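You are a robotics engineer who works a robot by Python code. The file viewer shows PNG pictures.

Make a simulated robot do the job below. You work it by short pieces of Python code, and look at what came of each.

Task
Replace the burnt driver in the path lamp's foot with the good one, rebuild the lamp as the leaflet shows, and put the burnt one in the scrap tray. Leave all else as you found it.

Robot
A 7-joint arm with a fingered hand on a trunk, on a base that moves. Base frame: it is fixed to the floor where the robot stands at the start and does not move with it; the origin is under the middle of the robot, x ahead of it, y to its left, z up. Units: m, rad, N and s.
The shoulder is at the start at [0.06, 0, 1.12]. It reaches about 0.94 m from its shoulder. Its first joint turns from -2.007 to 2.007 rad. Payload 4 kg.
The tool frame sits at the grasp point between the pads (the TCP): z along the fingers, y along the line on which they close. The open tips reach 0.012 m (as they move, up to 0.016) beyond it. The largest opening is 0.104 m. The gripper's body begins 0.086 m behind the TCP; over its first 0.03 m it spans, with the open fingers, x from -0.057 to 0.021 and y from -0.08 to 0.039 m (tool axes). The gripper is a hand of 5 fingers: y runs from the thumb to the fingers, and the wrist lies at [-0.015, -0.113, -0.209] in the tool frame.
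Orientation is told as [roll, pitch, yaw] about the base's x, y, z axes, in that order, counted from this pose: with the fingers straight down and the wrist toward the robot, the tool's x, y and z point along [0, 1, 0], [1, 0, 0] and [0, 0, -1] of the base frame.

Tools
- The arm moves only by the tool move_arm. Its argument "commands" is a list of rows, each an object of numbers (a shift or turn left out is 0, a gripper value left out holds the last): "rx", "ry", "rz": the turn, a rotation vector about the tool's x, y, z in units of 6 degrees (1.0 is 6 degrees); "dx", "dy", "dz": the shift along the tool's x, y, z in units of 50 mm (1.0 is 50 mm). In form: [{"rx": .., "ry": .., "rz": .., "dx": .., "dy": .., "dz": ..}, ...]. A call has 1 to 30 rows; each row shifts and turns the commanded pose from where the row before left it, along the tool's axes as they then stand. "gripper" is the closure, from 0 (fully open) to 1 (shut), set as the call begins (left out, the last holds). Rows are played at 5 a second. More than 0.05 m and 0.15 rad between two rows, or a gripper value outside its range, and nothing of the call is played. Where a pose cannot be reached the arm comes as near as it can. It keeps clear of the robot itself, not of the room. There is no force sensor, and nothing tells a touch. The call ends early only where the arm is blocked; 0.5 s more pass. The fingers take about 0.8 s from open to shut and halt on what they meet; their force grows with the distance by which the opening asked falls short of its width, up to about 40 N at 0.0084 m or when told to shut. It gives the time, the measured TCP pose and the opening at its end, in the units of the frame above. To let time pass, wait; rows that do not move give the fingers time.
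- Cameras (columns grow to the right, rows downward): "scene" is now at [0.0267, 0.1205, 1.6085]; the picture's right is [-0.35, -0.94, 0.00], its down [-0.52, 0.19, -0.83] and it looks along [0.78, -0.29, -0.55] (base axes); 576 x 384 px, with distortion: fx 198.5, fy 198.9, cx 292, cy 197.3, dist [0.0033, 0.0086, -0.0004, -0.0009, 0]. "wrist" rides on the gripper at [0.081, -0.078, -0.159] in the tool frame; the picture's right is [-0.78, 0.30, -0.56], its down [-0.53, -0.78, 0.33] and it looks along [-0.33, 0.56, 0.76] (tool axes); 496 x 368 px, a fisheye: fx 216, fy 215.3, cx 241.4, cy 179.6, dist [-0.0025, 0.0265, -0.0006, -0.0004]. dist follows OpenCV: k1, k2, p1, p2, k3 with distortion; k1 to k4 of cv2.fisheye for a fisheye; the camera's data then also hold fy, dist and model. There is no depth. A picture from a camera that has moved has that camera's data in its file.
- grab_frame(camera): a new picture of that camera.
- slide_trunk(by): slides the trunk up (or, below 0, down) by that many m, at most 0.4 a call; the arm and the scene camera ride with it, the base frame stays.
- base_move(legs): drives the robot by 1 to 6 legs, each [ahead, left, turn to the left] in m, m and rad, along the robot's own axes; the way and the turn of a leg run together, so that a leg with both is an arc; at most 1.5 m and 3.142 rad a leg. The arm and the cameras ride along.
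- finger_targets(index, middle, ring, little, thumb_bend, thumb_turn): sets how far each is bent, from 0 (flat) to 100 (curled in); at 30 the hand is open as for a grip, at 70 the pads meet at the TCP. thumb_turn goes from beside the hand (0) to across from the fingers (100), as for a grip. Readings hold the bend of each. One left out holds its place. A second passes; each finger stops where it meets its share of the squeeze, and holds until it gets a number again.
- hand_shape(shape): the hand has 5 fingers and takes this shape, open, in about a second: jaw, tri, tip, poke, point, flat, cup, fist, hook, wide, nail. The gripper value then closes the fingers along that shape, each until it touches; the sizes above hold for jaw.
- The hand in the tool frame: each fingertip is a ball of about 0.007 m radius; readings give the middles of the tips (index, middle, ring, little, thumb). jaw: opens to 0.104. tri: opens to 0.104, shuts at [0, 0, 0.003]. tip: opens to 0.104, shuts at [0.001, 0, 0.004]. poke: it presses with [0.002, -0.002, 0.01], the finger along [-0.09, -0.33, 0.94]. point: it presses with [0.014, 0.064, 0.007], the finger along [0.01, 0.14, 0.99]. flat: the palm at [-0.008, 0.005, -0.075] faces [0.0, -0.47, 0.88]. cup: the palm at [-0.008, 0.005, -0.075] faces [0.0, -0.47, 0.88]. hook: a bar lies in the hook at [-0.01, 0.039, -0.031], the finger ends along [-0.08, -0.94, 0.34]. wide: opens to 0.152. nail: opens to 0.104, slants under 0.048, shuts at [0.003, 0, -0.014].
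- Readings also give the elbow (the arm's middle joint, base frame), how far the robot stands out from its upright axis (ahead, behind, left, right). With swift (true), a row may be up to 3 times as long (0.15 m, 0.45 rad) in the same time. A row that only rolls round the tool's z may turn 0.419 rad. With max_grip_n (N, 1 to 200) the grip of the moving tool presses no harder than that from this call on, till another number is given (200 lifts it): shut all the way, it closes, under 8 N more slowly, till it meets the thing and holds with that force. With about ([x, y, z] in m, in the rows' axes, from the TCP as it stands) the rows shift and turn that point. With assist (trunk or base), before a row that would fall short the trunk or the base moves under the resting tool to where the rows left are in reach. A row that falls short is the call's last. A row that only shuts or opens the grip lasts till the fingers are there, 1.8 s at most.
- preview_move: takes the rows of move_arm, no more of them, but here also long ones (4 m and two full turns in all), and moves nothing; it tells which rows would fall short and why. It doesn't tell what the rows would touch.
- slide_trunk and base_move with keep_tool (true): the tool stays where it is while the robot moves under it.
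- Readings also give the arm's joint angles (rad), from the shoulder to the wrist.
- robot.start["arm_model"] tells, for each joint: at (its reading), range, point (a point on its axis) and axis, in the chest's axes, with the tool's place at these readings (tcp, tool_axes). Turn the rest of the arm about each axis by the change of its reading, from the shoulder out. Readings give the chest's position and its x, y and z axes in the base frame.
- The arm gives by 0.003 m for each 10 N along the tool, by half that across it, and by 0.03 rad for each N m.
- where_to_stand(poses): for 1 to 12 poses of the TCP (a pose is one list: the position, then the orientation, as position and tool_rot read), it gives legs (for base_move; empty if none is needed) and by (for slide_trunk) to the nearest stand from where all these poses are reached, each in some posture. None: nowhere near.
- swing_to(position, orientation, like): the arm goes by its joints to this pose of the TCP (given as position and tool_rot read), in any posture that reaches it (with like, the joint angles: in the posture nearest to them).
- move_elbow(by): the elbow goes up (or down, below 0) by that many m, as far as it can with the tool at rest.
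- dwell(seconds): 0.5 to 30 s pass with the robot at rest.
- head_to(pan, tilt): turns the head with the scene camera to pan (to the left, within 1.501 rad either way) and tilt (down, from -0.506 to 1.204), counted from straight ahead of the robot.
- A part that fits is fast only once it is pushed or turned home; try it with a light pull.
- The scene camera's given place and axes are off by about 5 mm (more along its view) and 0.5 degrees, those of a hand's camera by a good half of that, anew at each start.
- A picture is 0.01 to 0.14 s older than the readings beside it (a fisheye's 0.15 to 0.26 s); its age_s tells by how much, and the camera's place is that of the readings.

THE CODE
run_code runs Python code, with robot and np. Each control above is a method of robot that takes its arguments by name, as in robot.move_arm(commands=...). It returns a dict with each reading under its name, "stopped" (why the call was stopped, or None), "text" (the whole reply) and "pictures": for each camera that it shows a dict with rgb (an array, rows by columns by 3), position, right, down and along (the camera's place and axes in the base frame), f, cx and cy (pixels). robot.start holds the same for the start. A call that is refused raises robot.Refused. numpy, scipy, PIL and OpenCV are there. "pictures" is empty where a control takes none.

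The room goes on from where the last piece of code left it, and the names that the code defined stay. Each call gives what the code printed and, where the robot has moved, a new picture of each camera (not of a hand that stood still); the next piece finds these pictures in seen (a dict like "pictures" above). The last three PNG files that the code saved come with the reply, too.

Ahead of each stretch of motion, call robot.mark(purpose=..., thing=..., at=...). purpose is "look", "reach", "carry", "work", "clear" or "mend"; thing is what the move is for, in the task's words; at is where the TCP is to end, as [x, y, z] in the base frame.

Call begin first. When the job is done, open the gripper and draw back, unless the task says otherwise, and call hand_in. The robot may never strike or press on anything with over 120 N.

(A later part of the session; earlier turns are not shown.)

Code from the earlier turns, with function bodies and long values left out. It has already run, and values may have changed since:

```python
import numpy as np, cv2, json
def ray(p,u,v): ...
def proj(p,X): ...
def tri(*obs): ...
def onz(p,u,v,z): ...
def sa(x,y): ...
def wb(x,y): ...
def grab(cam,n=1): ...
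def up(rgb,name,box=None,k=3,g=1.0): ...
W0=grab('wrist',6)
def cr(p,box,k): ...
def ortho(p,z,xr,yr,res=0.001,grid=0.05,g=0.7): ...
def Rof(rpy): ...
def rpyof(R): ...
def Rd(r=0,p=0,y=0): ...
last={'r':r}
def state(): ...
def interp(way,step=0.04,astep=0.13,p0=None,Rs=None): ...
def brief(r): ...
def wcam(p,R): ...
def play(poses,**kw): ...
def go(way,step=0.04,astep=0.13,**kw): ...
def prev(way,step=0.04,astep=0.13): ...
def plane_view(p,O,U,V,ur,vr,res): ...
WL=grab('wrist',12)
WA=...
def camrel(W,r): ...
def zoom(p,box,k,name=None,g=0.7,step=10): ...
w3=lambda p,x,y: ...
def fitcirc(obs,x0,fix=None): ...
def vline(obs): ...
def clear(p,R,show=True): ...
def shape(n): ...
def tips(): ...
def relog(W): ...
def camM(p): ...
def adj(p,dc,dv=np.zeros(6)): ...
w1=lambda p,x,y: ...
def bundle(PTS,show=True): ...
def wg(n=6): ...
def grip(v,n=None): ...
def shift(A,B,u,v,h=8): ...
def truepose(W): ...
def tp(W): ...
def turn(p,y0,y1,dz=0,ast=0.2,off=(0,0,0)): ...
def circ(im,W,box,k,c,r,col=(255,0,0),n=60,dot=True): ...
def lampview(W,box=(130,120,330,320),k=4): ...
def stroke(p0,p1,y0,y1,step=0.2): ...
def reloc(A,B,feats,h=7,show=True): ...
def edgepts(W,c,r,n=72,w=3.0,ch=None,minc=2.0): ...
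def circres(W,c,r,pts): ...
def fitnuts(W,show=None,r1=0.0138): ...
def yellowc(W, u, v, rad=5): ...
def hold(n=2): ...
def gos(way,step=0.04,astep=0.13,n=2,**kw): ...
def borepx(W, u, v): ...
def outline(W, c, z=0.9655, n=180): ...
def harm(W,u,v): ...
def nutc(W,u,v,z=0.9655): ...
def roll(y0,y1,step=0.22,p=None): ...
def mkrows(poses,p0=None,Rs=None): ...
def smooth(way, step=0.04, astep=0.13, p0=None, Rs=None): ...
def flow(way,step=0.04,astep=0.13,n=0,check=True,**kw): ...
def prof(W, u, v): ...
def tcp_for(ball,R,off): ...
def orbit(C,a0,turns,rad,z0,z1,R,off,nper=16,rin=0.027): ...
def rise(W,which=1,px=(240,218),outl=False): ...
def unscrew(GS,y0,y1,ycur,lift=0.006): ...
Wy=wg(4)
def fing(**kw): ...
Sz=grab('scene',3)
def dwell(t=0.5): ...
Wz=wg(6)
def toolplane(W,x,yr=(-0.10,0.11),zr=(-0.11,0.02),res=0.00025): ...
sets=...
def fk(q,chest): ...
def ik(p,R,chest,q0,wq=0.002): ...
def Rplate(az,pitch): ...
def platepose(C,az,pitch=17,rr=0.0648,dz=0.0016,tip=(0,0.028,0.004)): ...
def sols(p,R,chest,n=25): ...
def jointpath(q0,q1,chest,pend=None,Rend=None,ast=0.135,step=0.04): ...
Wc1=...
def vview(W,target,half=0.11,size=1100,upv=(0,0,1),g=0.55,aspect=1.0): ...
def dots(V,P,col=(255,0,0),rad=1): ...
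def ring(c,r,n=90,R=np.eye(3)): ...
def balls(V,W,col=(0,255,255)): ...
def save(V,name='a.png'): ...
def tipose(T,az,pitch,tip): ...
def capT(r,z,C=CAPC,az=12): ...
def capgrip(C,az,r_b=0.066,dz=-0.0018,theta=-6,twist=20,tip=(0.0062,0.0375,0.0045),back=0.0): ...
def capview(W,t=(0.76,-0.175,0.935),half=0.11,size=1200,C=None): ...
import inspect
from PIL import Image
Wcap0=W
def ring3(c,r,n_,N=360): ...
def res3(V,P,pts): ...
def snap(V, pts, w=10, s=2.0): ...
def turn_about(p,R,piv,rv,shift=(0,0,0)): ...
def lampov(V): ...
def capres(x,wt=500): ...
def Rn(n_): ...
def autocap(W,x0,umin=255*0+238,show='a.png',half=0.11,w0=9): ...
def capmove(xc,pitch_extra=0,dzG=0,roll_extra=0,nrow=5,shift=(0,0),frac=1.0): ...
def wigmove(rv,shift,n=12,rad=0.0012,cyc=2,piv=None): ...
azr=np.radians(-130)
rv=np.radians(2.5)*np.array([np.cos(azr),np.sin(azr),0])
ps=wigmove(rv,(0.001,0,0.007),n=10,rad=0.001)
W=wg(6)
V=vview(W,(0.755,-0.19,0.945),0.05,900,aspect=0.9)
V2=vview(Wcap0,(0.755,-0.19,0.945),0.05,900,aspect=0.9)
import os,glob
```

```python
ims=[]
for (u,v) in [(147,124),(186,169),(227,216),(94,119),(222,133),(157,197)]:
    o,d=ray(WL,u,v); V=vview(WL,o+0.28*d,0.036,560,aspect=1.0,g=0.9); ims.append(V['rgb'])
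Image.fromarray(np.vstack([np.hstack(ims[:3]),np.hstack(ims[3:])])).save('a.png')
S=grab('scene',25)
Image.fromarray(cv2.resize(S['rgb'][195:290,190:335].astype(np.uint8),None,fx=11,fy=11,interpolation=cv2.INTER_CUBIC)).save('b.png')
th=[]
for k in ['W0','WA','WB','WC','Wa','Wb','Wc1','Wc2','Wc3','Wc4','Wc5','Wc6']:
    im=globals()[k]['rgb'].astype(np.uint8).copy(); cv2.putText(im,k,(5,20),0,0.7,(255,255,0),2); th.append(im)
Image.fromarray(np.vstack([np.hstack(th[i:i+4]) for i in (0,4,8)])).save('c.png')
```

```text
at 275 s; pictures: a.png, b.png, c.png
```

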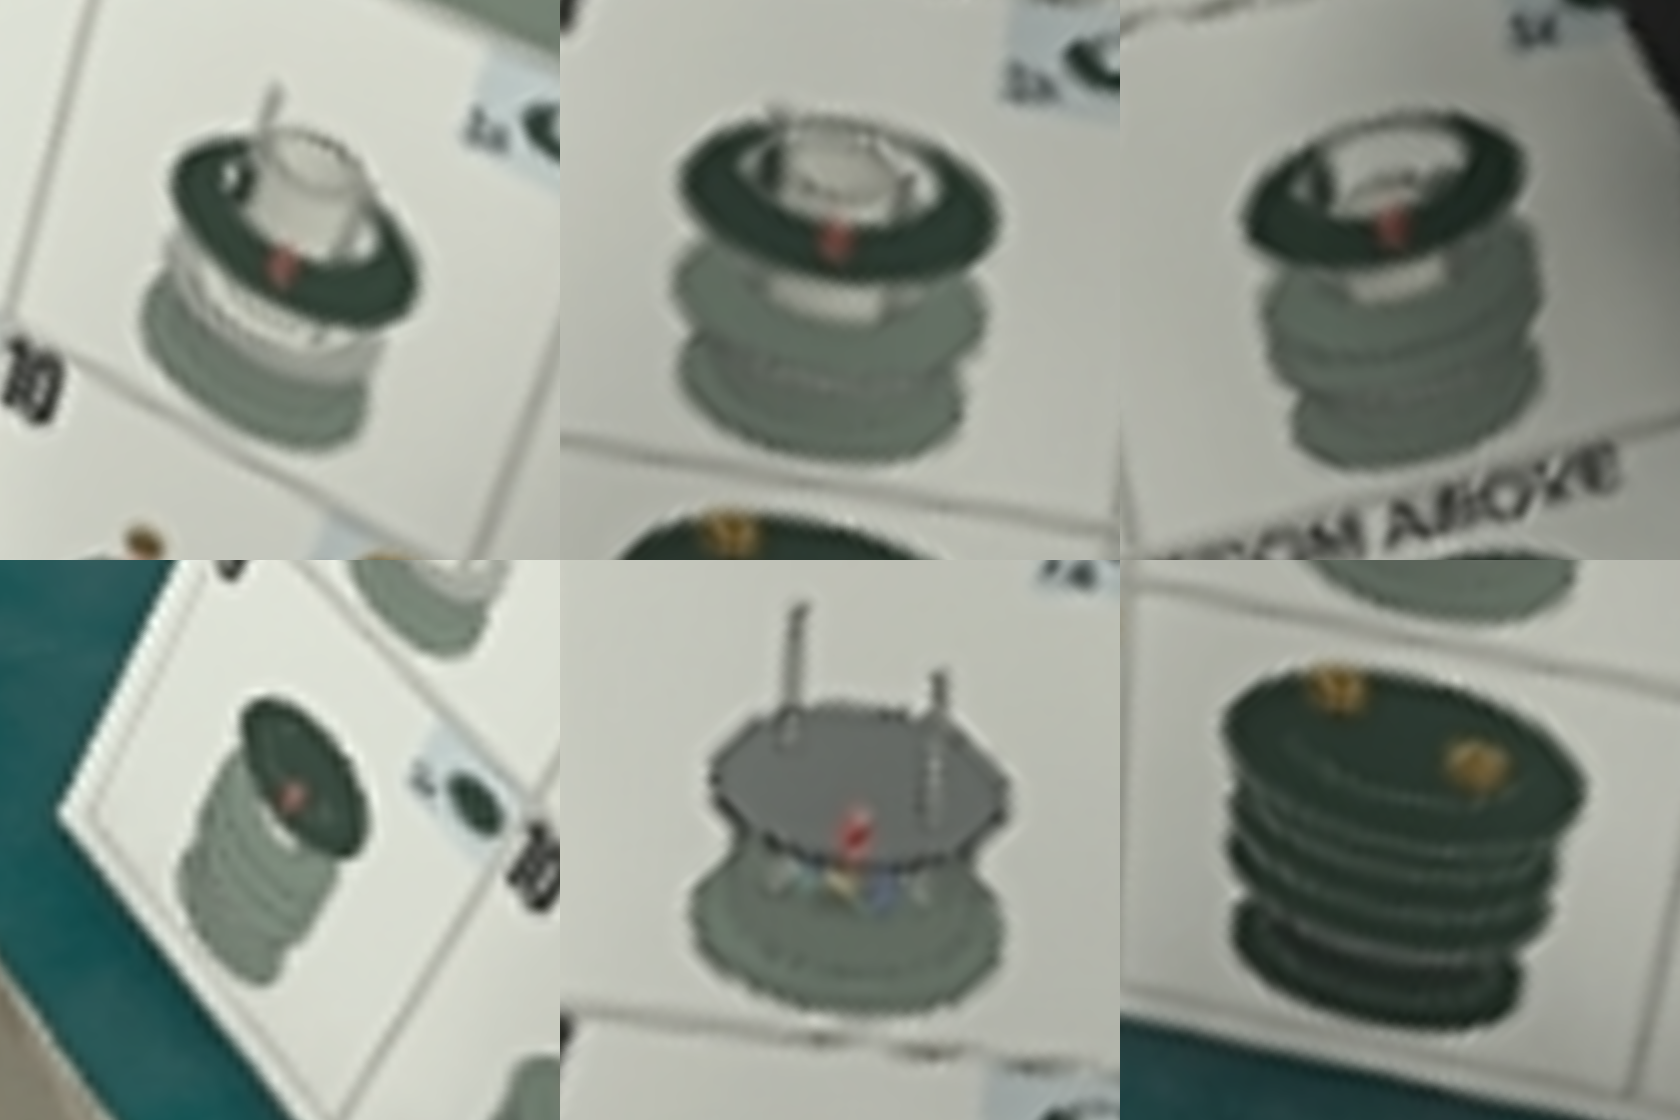

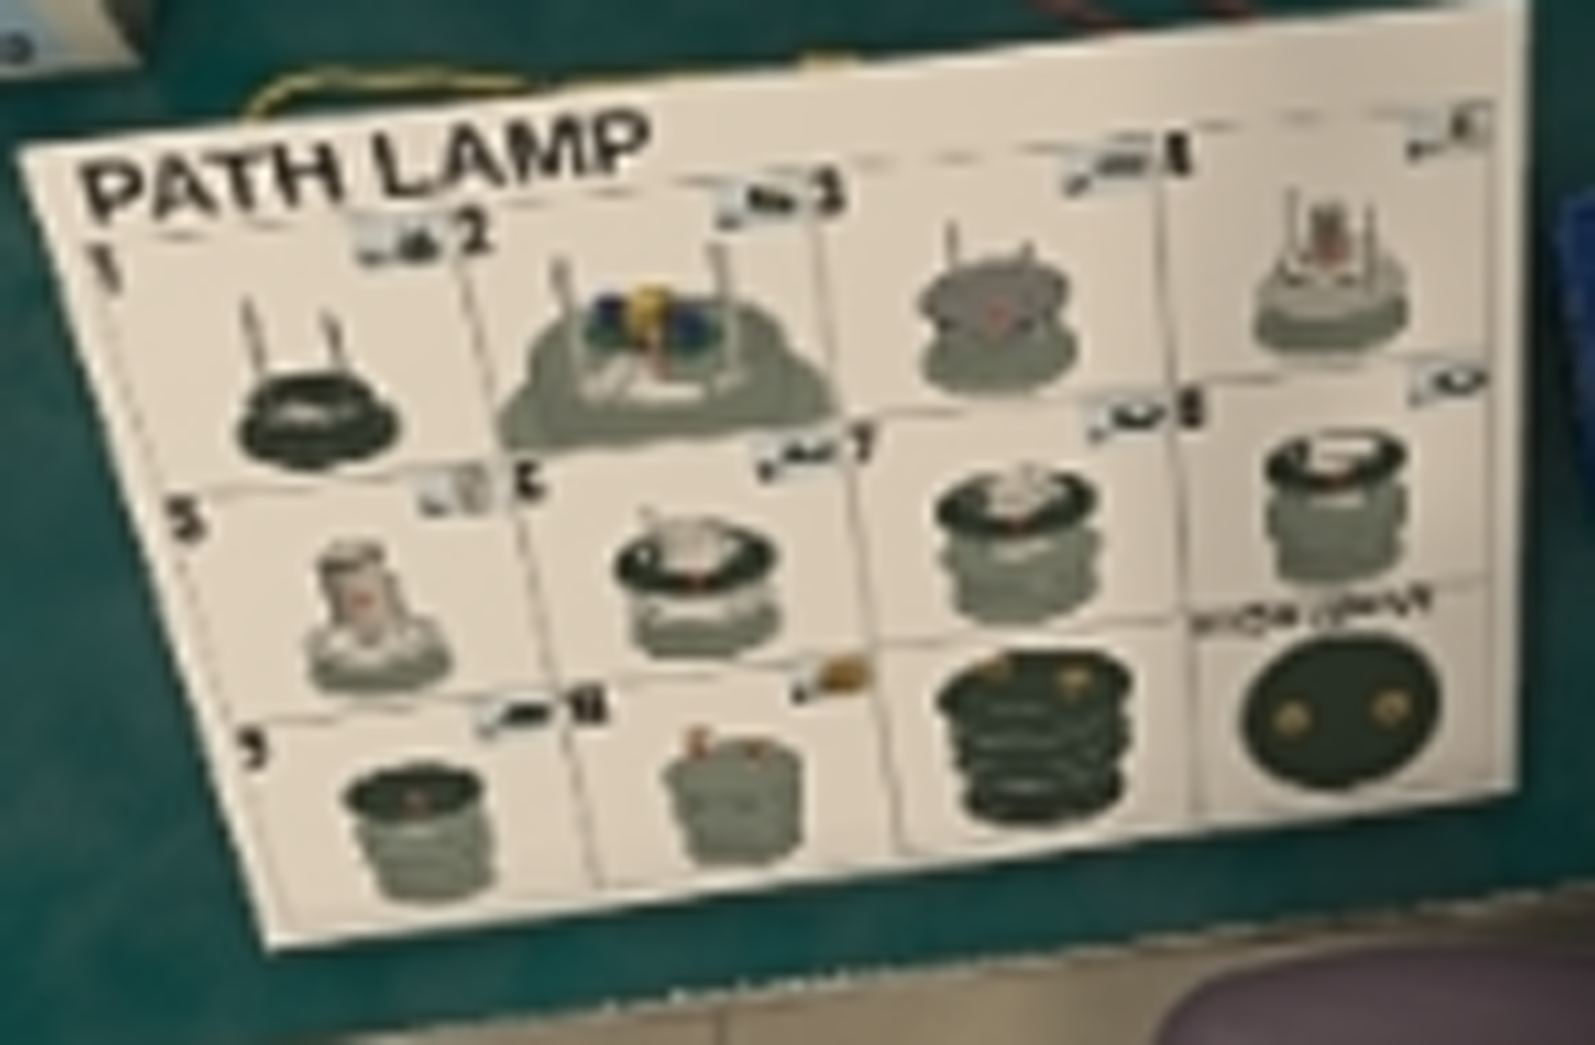

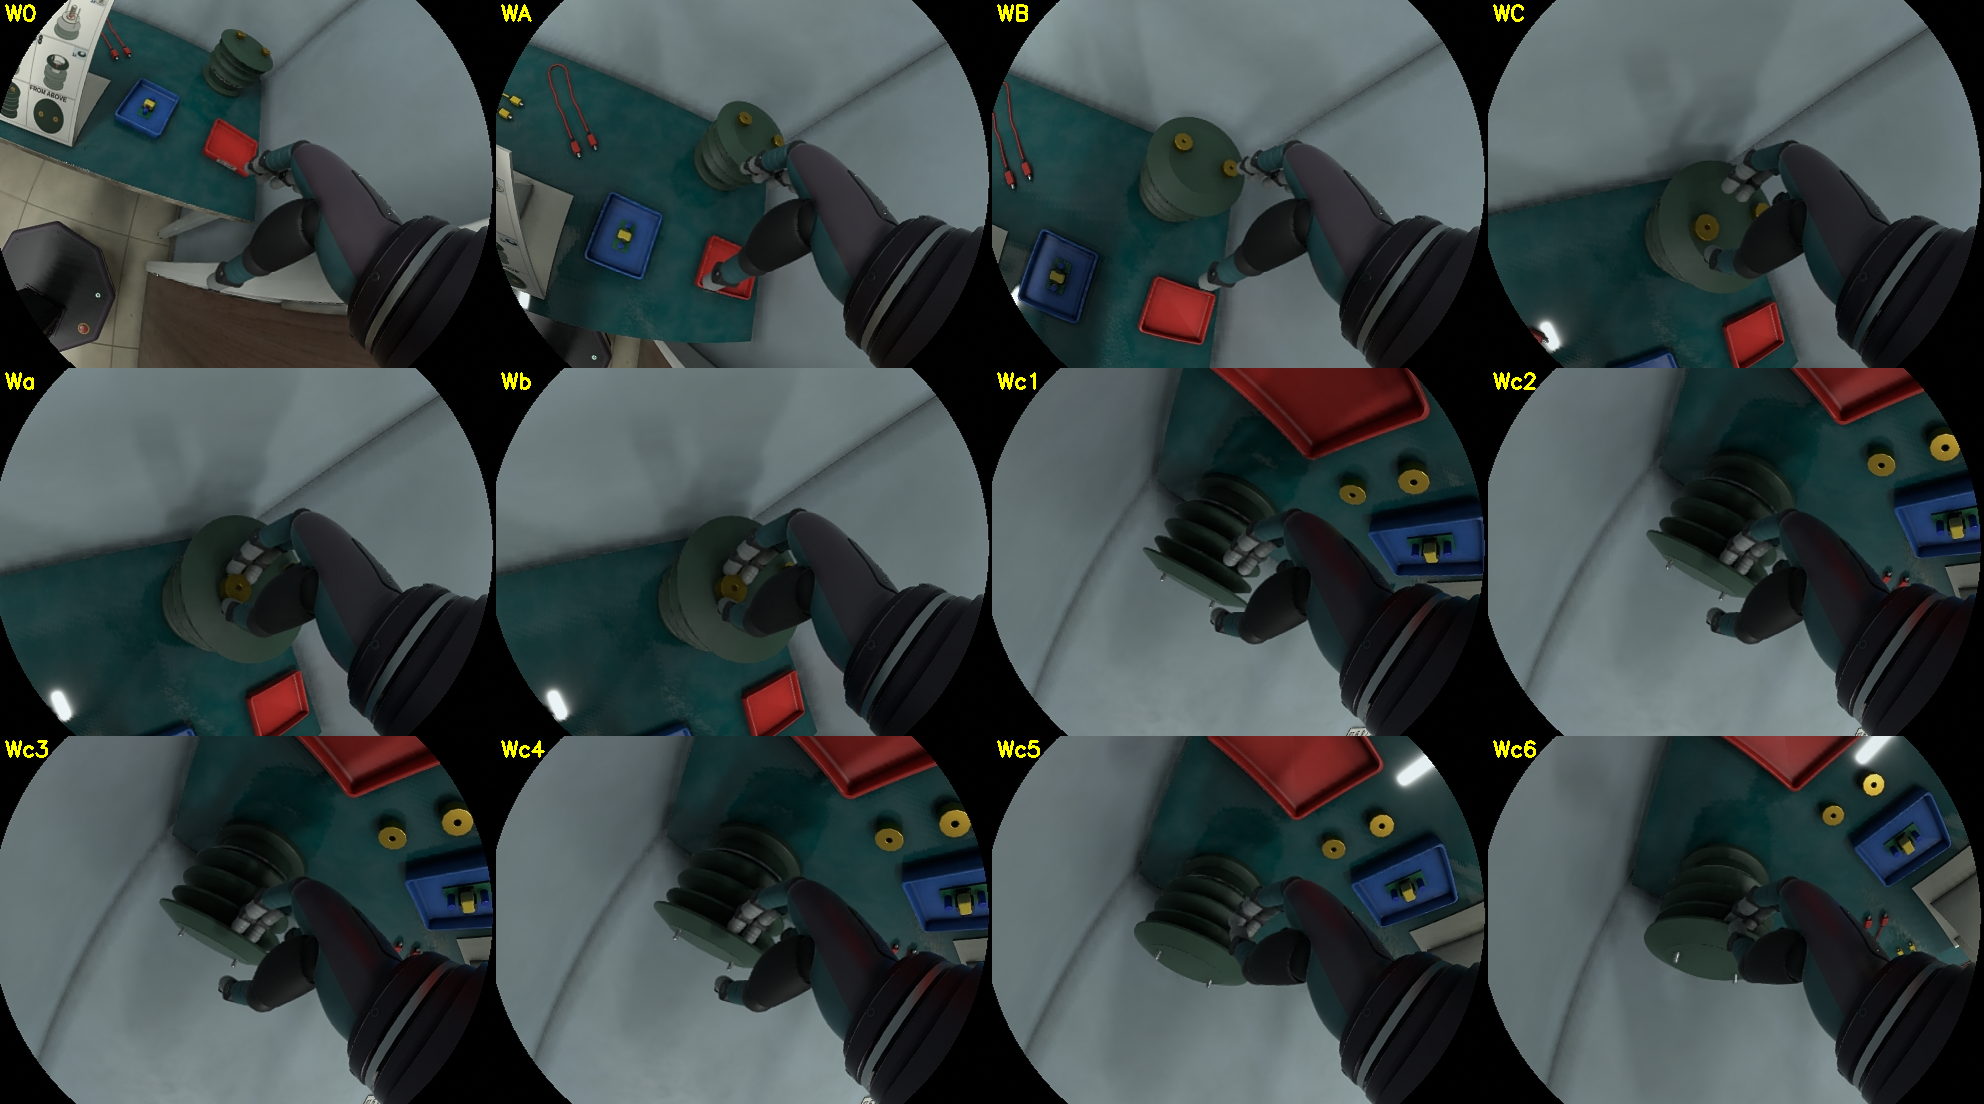

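```python
V=vview(Wc1,(0.8165,-0.1648,0.90),0.125,1200,aspect=0.9,g=0.4); save(V,'a.png'); print(Wc1['position'])
ims=[]
for (u,v) in [(57,70),(42,20)]:
    o,d=ray(W0,u,v); V=vview(W0,o+0.25*d,0.04,700,aspect=1.0,g=0.8); ims.append(V['rgb'])
Image.fromarray(np.hstack(ims)).save('b.png')
```

```text
[ 0.54042865 -0.30515902  0.97158351]
at 275 s; pictures: a.png, b.png
```

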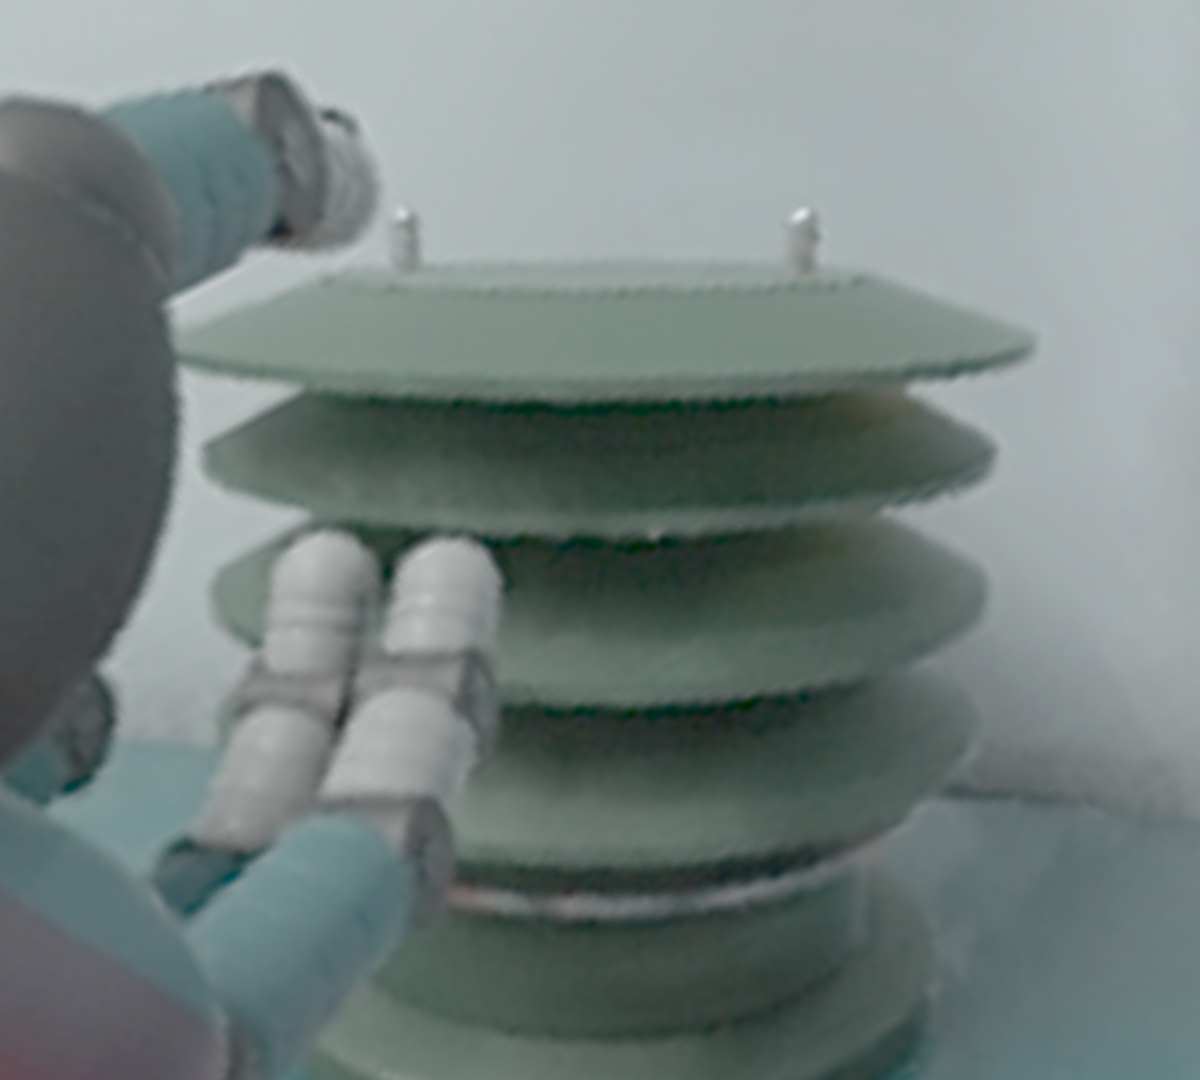

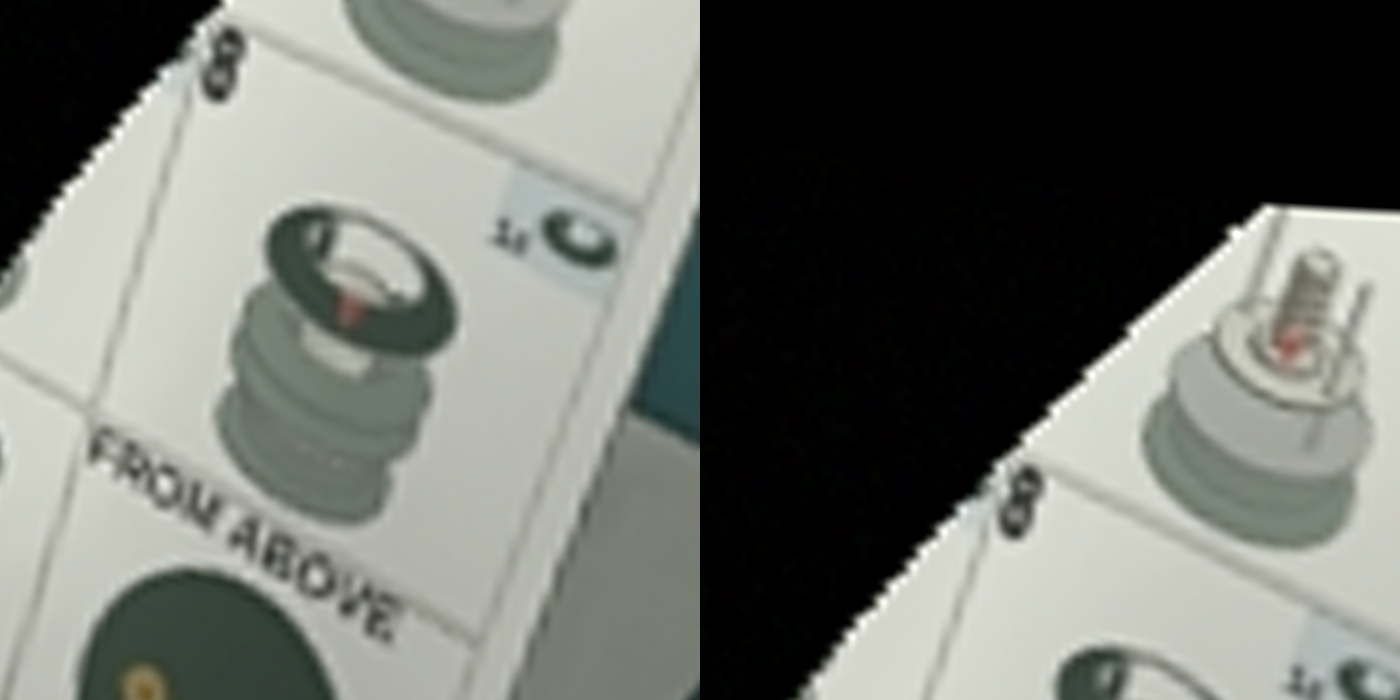

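```python
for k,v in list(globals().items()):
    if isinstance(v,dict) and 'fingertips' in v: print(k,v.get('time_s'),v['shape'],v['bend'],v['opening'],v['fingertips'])
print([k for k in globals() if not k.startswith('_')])
print(robot.start['text'][:3000])
print([m for m in dir(robot) if not m.startswith('_')])
```

```text
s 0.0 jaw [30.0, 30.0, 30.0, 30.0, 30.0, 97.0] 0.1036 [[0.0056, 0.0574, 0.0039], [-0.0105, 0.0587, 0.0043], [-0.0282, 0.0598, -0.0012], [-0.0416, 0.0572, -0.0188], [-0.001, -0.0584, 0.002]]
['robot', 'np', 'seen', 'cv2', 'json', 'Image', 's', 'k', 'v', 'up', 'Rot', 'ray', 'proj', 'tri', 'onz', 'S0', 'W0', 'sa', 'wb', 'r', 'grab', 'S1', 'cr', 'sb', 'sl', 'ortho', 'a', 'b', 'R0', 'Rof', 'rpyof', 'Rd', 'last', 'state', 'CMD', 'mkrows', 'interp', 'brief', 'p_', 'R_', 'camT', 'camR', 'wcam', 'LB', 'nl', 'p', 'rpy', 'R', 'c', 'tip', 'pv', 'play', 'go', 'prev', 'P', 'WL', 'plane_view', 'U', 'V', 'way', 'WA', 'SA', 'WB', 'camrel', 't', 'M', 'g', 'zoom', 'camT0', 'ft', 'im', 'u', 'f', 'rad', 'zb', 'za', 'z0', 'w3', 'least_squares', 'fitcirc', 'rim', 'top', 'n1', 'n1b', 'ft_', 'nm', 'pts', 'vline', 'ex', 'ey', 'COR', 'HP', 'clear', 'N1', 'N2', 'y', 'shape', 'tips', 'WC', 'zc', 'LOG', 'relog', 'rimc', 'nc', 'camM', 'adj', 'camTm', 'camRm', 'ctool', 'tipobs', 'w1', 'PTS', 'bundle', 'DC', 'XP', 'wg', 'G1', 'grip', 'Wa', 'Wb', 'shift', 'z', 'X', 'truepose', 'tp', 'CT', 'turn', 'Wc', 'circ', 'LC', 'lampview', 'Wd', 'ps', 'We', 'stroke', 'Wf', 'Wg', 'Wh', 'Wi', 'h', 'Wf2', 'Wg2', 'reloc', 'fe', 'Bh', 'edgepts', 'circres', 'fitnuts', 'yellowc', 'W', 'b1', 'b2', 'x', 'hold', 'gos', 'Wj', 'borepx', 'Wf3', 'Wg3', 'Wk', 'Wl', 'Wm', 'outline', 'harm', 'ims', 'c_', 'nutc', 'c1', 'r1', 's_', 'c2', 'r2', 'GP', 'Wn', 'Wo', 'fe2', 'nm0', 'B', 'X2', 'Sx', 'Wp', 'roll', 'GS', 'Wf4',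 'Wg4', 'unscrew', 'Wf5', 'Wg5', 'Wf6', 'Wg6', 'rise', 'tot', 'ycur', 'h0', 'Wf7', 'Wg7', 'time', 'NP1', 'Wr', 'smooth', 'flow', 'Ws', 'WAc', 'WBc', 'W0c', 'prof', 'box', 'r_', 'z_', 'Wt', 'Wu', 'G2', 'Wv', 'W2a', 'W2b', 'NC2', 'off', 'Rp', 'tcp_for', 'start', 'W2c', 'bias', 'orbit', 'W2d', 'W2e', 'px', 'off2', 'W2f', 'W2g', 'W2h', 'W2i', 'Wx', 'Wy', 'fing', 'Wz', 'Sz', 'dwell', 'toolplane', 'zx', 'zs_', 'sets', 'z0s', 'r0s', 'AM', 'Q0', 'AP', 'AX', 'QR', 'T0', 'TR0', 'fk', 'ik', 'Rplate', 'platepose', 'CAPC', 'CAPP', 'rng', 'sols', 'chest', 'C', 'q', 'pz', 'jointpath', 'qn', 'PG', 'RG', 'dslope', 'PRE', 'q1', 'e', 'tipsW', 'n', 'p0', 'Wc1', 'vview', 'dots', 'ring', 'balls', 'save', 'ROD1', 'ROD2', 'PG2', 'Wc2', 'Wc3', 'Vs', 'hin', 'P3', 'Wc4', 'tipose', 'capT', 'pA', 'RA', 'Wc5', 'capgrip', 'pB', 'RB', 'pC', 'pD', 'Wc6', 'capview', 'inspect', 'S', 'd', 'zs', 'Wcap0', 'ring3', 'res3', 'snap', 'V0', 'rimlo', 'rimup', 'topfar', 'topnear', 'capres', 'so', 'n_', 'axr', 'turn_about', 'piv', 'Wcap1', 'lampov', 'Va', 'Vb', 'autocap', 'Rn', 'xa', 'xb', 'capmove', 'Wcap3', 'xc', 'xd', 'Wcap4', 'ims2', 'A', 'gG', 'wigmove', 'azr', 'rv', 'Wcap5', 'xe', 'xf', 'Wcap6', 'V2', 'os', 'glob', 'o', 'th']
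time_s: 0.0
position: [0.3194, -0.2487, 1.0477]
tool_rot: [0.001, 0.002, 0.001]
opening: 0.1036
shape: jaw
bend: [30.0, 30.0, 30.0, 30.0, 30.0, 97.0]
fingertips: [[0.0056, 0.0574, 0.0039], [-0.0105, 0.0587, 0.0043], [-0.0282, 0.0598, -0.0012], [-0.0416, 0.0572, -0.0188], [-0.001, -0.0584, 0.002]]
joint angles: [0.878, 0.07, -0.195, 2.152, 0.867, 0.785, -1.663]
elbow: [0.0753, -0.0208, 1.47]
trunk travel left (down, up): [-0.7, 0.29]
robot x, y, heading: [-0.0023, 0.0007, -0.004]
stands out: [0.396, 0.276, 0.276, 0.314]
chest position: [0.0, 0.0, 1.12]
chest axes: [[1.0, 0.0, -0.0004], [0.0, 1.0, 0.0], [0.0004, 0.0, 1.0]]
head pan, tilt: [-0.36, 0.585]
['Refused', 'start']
at 275 s; pictures: none, as the robot has not moved
```

```python
th=[]
for k in ['Wx','Wy','Wz']:
    im=globals()[k]['rgb'].astype(np.uint8).copy(); im=(255*(im/255.)**0.6).astype(np.uint8); cv2.putText(im,k,(5,20),0,0.7,(255,255,0),2); th.append(im)
th.append(cv2.resize(Sz['rgb'].astype(np.uint8)[60:290,230:540],(496,368)))
Image.fromarray(cv2.resize(np.vstack([np.hstack(th[:2]),np.hstack(th[2:])]),None,fx=1.8,fy=1.8,interpolation=cv2.INTER_CUBIC)).save('c.png')
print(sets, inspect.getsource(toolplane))
import linecache
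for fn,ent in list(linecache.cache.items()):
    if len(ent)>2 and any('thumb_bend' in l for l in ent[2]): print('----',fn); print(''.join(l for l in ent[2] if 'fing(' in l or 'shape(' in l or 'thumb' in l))
```

```text
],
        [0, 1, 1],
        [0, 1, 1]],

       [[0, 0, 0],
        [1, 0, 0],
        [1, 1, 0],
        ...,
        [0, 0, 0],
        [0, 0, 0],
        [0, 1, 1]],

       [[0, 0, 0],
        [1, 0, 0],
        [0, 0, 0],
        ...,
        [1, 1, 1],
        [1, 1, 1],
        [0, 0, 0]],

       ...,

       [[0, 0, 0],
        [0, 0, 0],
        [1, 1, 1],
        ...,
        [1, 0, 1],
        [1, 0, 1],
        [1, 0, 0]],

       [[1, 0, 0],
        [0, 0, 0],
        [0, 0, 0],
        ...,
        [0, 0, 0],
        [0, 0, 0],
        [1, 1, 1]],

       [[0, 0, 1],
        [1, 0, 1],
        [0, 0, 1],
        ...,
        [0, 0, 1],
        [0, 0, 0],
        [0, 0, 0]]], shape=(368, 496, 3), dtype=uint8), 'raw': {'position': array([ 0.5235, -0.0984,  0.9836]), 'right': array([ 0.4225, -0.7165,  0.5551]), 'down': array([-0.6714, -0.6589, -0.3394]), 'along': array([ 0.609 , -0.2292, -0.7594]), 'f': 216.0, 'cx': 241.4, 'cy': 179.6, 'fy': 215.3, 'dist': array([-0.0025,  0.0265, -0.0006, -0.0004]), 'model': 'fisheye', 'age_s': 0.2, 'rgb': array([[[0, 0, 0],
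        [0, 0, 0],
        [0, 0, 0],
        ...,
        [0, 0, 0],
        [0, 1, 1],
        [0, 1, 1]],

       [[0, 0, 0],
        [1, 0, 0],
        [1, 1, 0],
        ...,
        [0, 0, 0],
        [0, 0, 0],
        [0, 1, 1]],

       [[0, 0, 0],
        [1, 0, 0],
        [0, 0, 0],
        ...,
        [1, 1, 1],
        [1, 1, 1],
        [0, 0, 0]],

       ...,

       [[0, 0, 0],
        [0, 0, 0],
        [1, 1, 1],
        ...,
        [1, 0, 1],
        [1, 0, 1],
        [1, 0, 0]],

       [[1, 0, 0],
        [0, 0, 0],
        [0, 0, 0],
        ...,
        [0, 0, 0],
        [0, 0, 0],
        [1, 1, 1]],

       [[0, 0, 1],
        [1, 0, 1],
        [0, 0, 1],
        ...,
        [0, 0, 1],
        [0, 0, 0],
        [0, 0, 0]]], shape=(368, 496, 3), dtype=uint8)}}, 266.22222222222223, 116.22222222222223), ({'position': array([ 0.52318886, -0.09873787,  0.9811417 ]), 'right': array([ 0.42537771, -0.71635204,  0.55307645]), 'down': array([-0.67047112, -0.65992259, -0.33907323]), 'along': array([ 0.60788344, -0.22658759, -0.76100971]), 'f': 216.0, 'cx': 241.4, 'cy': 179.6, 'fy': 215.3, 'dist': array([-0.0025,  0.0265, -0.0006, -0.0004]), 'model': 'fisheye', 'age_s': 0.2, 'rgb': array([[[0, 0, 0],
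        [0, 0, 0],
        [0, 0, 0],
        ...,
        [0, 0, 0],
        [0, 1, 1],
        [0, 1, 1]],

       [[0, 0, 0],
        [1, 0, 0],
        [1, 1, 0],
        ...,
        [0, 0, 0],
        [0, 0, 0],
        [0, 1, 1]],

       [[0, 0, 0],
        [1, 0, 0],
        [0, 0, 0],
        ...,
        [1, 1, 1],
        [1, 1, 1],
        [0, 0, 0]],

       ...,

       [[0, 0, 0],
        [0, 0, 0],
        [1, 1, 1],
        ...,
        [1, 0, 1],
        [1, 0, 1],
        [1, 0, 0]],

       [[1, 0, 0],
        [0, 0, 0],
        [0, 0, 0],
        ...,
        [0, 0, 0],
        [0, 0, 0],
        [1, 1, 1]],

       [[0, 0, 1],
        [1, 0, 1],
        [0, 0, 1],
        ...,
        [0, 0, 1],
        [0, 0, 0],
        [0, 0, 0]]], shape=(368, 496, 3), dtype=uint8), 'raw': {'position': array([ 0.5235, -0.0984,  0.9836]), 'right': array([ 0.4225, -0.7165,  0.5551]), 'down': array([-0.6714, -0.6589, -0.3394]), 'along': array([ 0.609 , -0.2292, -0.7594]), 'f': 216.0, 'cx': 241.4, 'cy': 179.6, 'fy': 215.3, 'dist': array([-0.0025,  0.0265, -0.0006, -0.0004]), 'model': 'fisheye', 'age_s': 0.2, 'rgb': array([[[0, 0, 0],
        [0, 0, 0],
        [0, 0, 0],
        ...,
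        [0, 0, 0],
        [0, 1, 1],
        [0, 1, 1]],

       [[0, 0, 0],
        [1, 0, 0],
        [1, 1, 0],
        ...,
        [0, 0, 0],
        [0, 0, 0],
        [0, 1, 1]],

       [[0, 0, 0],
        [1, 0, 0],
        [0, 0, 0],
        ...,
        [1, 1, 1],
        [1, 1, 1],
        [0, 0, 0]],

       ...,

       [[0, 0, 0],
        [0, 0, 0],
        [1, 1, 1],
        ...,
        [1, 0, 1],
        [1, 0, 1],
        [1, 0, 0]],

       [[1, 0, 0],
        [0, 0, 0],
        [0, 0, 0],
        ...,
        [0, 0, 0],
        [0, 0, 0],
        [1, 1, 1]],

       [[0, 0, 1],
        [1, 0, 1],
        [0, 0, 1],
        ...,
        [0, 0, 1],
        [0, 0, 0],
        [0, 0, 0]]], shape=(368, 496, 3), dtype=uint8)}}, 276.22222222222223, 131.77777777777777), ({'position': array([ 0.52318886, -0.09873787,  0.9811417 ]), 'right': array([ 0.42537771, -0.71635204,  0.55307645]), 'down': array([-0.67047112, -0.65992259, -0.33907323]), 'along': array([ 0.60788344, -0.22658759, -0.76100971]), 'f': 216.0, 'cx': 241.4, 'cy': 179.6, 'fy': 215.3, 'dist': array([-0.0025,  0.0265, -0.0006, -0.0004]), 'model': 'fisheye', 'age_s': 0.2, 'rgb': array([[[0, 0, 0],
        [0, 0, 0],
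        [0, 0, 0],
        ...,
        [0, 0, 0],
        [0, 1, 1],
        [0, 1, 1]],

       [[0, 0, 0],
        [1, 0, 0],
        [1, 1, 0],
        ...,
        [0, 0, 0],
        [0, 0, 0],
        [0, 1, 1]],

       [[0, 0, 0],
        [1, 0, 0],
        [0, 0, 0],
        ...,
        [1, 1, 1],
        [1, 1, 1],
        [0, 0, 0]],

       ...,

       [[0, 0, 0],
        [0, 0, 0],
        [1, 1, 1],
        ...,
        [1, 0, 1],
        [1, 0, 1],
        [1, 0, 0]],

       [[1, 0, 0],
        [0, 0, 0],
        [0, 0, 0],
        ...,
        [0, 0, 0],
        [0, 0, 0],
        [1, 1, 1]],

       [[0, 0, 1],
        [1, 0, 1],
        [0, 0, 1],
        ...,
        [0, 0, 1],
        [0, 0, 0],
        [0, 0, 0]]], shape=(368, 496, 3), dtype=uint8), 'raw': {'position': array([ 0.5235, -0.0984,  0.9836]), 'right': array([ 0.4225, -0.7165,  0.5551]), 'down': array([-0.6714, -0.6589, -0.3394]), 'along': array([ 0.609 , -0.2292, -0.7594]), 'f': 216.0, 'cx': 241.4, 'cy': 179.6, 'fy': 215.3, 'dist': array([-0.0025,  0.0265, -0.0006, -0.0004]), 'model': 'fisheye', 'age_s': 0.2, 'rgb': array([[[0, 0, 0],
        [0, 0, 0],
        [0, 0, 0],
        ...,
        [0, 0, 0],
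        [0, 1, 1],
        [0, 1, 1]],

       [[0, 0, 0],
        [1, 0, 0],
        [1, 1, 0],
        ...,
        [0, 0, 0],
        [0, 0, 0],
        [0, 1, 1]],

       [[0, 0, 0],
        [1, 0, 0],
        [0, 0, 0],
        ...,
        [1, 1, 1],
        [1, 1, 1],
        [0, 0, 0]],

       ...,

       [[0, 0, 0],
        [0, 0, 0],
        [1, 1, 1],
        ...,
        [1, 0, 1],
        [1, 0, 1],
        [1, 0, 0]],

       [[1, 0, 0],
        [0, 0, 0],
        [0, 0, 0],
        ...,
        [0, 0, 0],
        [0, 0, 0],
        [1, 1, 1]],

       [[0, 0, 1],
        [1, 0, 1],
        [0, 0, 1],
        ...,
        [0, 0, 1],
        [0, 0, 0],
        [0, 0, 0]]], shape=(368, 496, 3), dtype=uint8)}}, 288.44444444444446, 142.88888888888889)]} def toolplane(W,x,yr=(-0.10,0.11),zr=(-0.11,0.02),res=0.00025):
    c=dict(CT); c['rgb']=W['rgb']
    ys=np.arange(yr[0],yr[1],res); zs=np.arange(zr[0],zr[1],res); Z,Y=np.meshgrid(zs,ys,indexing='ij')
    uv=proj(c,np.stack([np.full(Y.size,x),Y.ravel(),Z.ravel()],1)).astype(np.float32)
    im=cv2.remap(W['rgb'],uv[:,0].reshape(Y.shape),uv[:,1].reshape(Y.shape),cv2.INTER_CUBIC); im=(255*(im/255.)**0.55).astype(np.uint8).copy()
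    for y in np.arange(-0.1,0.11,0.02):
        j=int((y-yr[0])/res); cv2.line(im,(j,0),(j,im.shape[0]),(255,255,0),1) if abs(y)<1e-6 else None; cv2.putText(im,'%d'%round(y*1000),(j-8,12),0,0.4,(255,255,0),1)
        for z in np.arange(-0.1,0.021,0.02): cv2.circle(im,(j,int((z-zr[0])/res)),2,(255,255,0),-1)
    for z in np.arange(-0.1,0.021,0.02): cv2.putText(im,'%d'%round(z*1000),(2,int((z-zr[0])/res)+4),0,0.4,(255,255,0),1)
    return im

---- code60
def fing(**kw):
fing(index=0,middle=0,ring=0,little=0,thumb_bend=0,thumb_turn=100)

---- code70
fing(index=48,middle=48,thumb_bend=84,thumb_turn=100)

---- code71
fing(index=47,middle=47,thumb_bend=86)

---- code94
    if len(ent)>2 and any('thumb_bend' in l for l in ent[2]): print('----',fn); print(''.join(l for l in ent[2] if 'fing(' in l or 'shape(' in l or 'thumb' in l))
at 275 s; pictures: c.png
```

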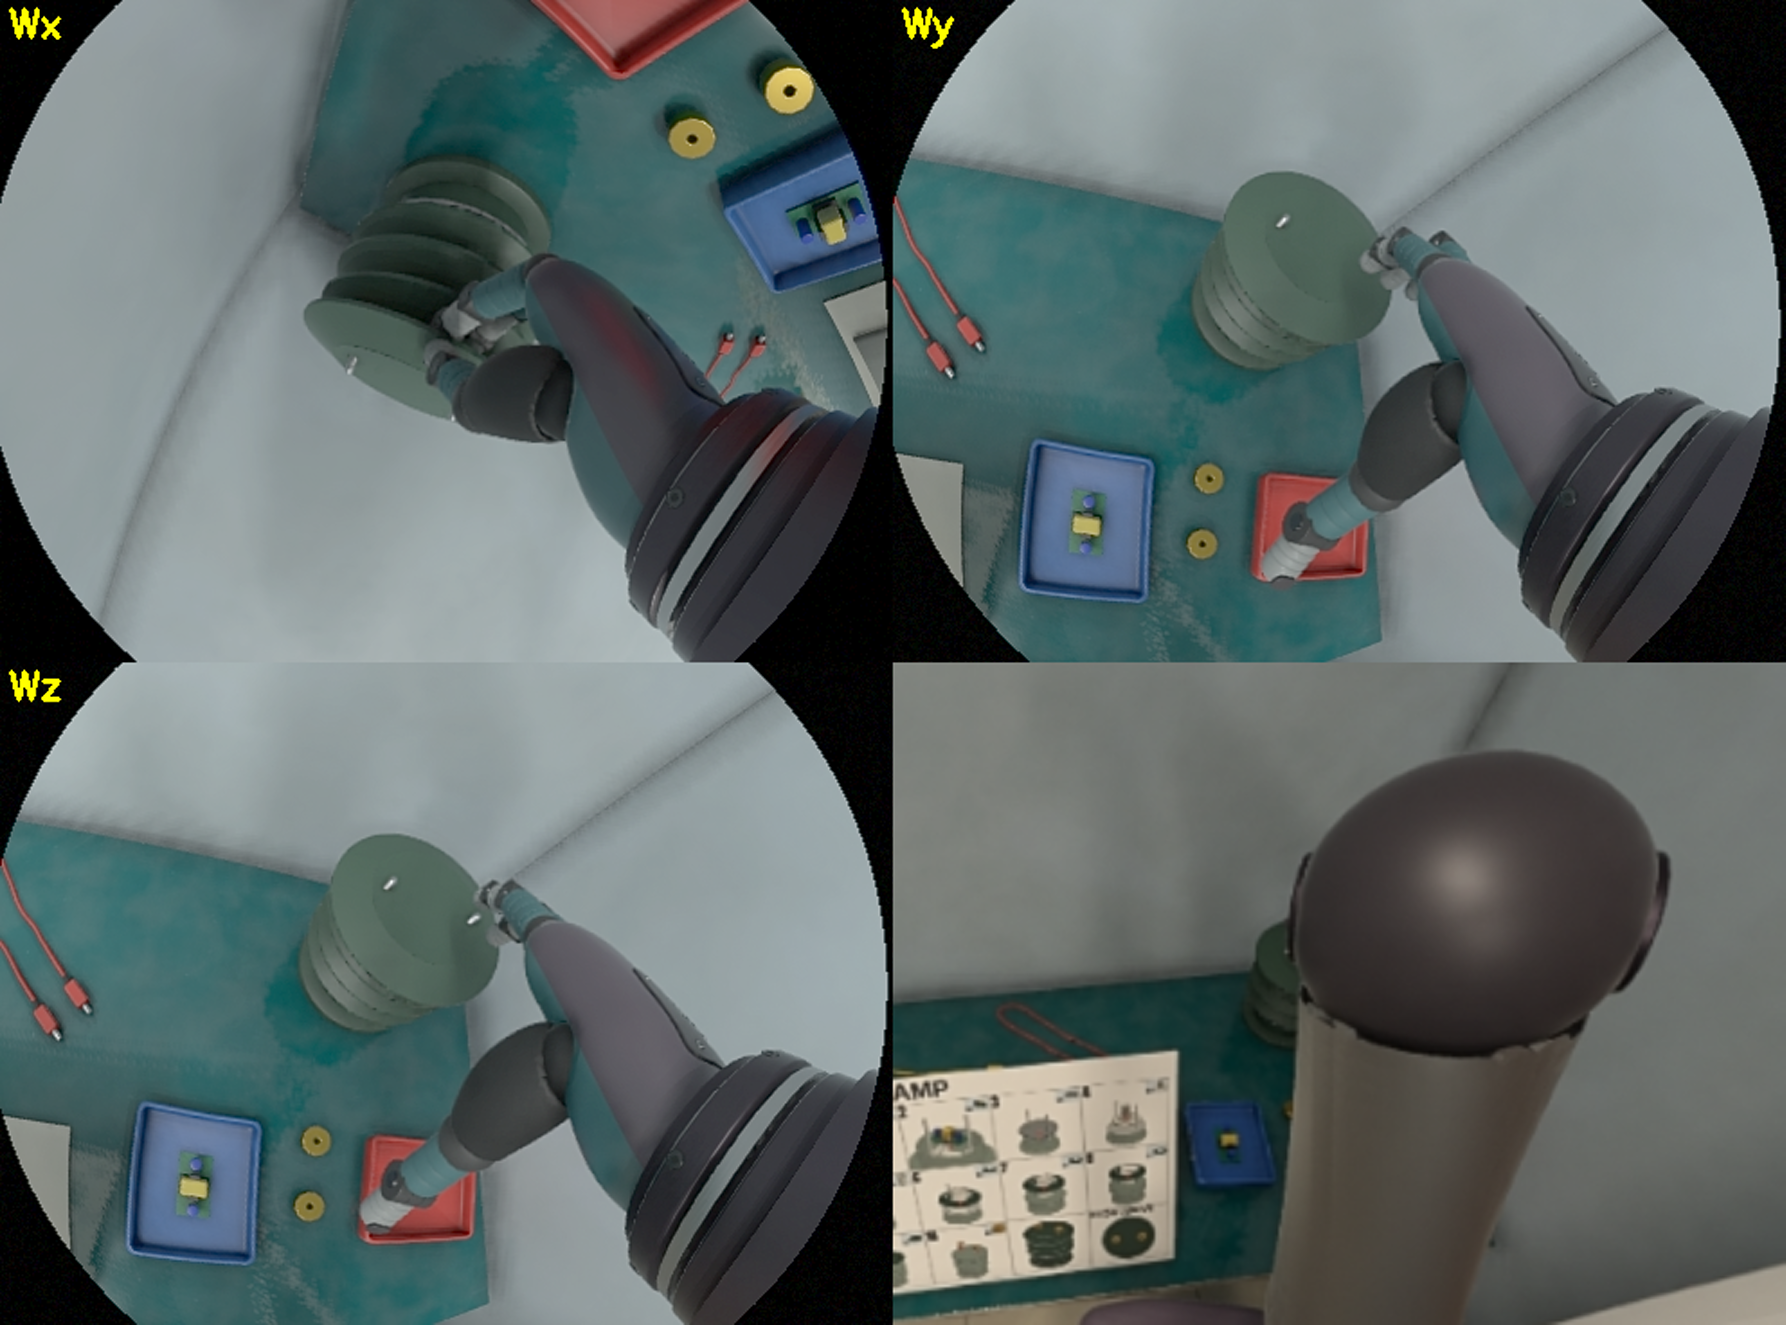

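```python
ims=[toolplane(Wk_,0.004,yr=(-0.11,0.12),zr=(-0.11,0.03),res=0.00028) for Wk_ in (Wy,Wz,WA,Wcap0)]
Image.fromarray(np.vstack([np.hstack(ims[:2]),np.hstack(ims[2:])])).save('a.png')
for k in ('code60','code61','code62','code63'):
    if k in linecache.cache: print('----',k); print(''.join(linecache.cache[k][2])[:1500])
```

```text
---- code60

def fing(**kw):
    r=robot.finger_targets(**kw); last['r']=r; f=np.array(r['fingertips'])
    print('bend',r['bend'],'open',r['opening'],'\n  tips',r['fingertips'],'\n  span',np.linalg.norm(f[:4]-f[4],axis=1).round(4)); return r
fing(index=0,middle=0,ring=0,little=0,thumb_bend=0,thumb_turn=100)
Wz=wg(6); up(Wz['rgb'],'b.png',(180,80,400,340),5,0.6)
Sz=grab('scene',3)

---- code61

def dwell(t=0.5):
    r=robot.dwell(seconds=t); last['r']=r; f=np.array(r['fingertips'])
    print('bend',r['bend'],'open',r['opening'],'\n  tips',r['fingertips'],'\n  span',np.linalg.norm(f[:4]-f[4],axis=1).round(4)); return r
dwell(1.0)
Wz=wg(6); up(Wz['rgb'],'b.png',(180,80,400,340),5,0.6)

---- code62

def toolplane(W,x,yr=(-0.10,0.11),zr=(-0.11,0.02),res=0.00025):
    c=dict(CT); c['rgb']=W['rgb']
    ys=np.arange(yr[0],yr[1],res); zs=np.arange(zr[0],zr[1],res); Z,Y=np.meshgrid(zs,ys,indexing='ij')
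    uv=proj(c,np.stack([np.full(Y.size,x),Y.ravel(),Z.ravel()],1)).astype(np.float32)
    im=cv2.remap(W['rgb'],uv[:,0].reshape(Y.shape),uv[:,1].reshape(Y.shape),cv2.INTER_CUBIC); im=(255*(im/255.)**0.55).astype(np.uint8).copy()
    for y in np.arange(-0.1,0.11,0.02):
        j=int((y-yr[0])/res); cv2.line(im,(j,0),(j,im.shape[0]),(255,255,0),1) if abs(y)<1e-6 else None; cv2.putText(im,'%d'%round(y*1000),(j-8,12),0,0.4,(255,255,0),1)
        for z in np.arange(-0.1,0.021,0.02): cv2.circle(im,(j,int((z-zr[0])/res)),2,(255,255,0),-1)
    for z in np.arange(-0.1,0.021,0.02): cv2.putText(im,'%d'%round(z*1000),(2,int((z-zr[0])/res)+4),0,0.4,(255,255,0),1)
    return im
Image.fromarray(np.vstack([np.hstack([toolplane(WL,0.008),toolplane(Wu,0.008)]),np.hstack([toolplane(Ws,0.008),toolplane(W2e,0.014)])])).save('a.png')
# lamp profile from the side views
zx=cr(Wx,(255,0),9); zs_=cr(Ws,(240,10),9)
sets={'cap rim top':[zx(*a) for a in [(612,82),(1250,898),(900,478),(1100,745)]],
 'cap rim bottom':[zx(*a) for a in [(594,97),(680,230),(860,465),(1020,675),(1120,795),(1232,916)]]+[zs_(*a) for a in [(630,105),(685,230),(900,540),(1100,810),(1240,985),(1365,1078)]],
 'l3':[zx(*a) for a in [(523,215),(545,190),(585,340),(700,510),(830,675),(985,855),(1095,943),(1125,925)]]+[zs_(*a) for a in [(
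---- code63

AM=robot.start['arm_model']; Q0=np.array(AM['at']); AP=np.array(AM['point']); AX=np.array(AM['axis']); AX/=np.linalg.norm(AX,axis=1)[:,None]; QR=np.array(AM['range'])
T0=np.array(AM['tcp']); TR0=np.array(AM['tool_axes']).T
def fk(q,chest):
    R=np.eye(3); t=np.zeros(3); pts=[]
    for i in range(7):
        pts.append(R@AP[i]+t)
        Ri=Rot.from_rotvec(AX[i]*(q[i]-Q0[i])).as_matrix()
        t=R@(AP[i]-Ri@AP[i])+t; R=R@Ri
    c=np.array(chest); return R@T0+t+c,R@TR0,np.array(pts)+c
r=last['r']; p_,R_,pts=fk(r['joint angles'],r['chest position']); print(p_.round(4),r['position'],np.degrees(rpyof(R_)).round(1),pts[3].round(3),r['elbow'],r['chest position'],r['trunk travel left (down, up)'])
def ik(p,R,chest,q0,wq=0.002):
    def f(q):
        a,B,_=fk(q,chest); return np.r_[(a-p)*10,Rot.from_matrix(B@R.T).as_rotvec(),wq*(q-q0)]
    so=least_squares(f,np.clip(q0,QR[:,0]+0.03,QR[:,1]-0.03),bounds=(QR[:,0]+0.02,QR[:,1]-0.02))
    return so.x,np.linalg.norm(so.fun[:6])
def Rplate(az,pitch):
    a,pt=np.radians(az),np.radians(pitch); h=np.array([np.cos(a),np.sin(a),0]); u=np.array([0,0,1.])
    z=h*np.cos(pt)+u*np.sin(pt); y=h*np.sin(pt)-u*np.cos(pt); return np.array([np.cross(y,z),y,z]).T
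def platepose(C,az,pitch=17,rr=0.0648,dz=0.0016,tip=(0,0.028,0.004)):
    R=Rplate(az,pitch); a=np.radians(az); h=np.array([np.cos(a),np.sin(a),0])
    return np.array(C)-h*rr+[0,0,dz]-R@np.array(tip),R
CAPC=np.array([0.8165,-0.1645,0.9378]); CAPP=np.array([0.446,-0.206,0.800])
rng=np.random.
at 275 s; pictures: a.png
```

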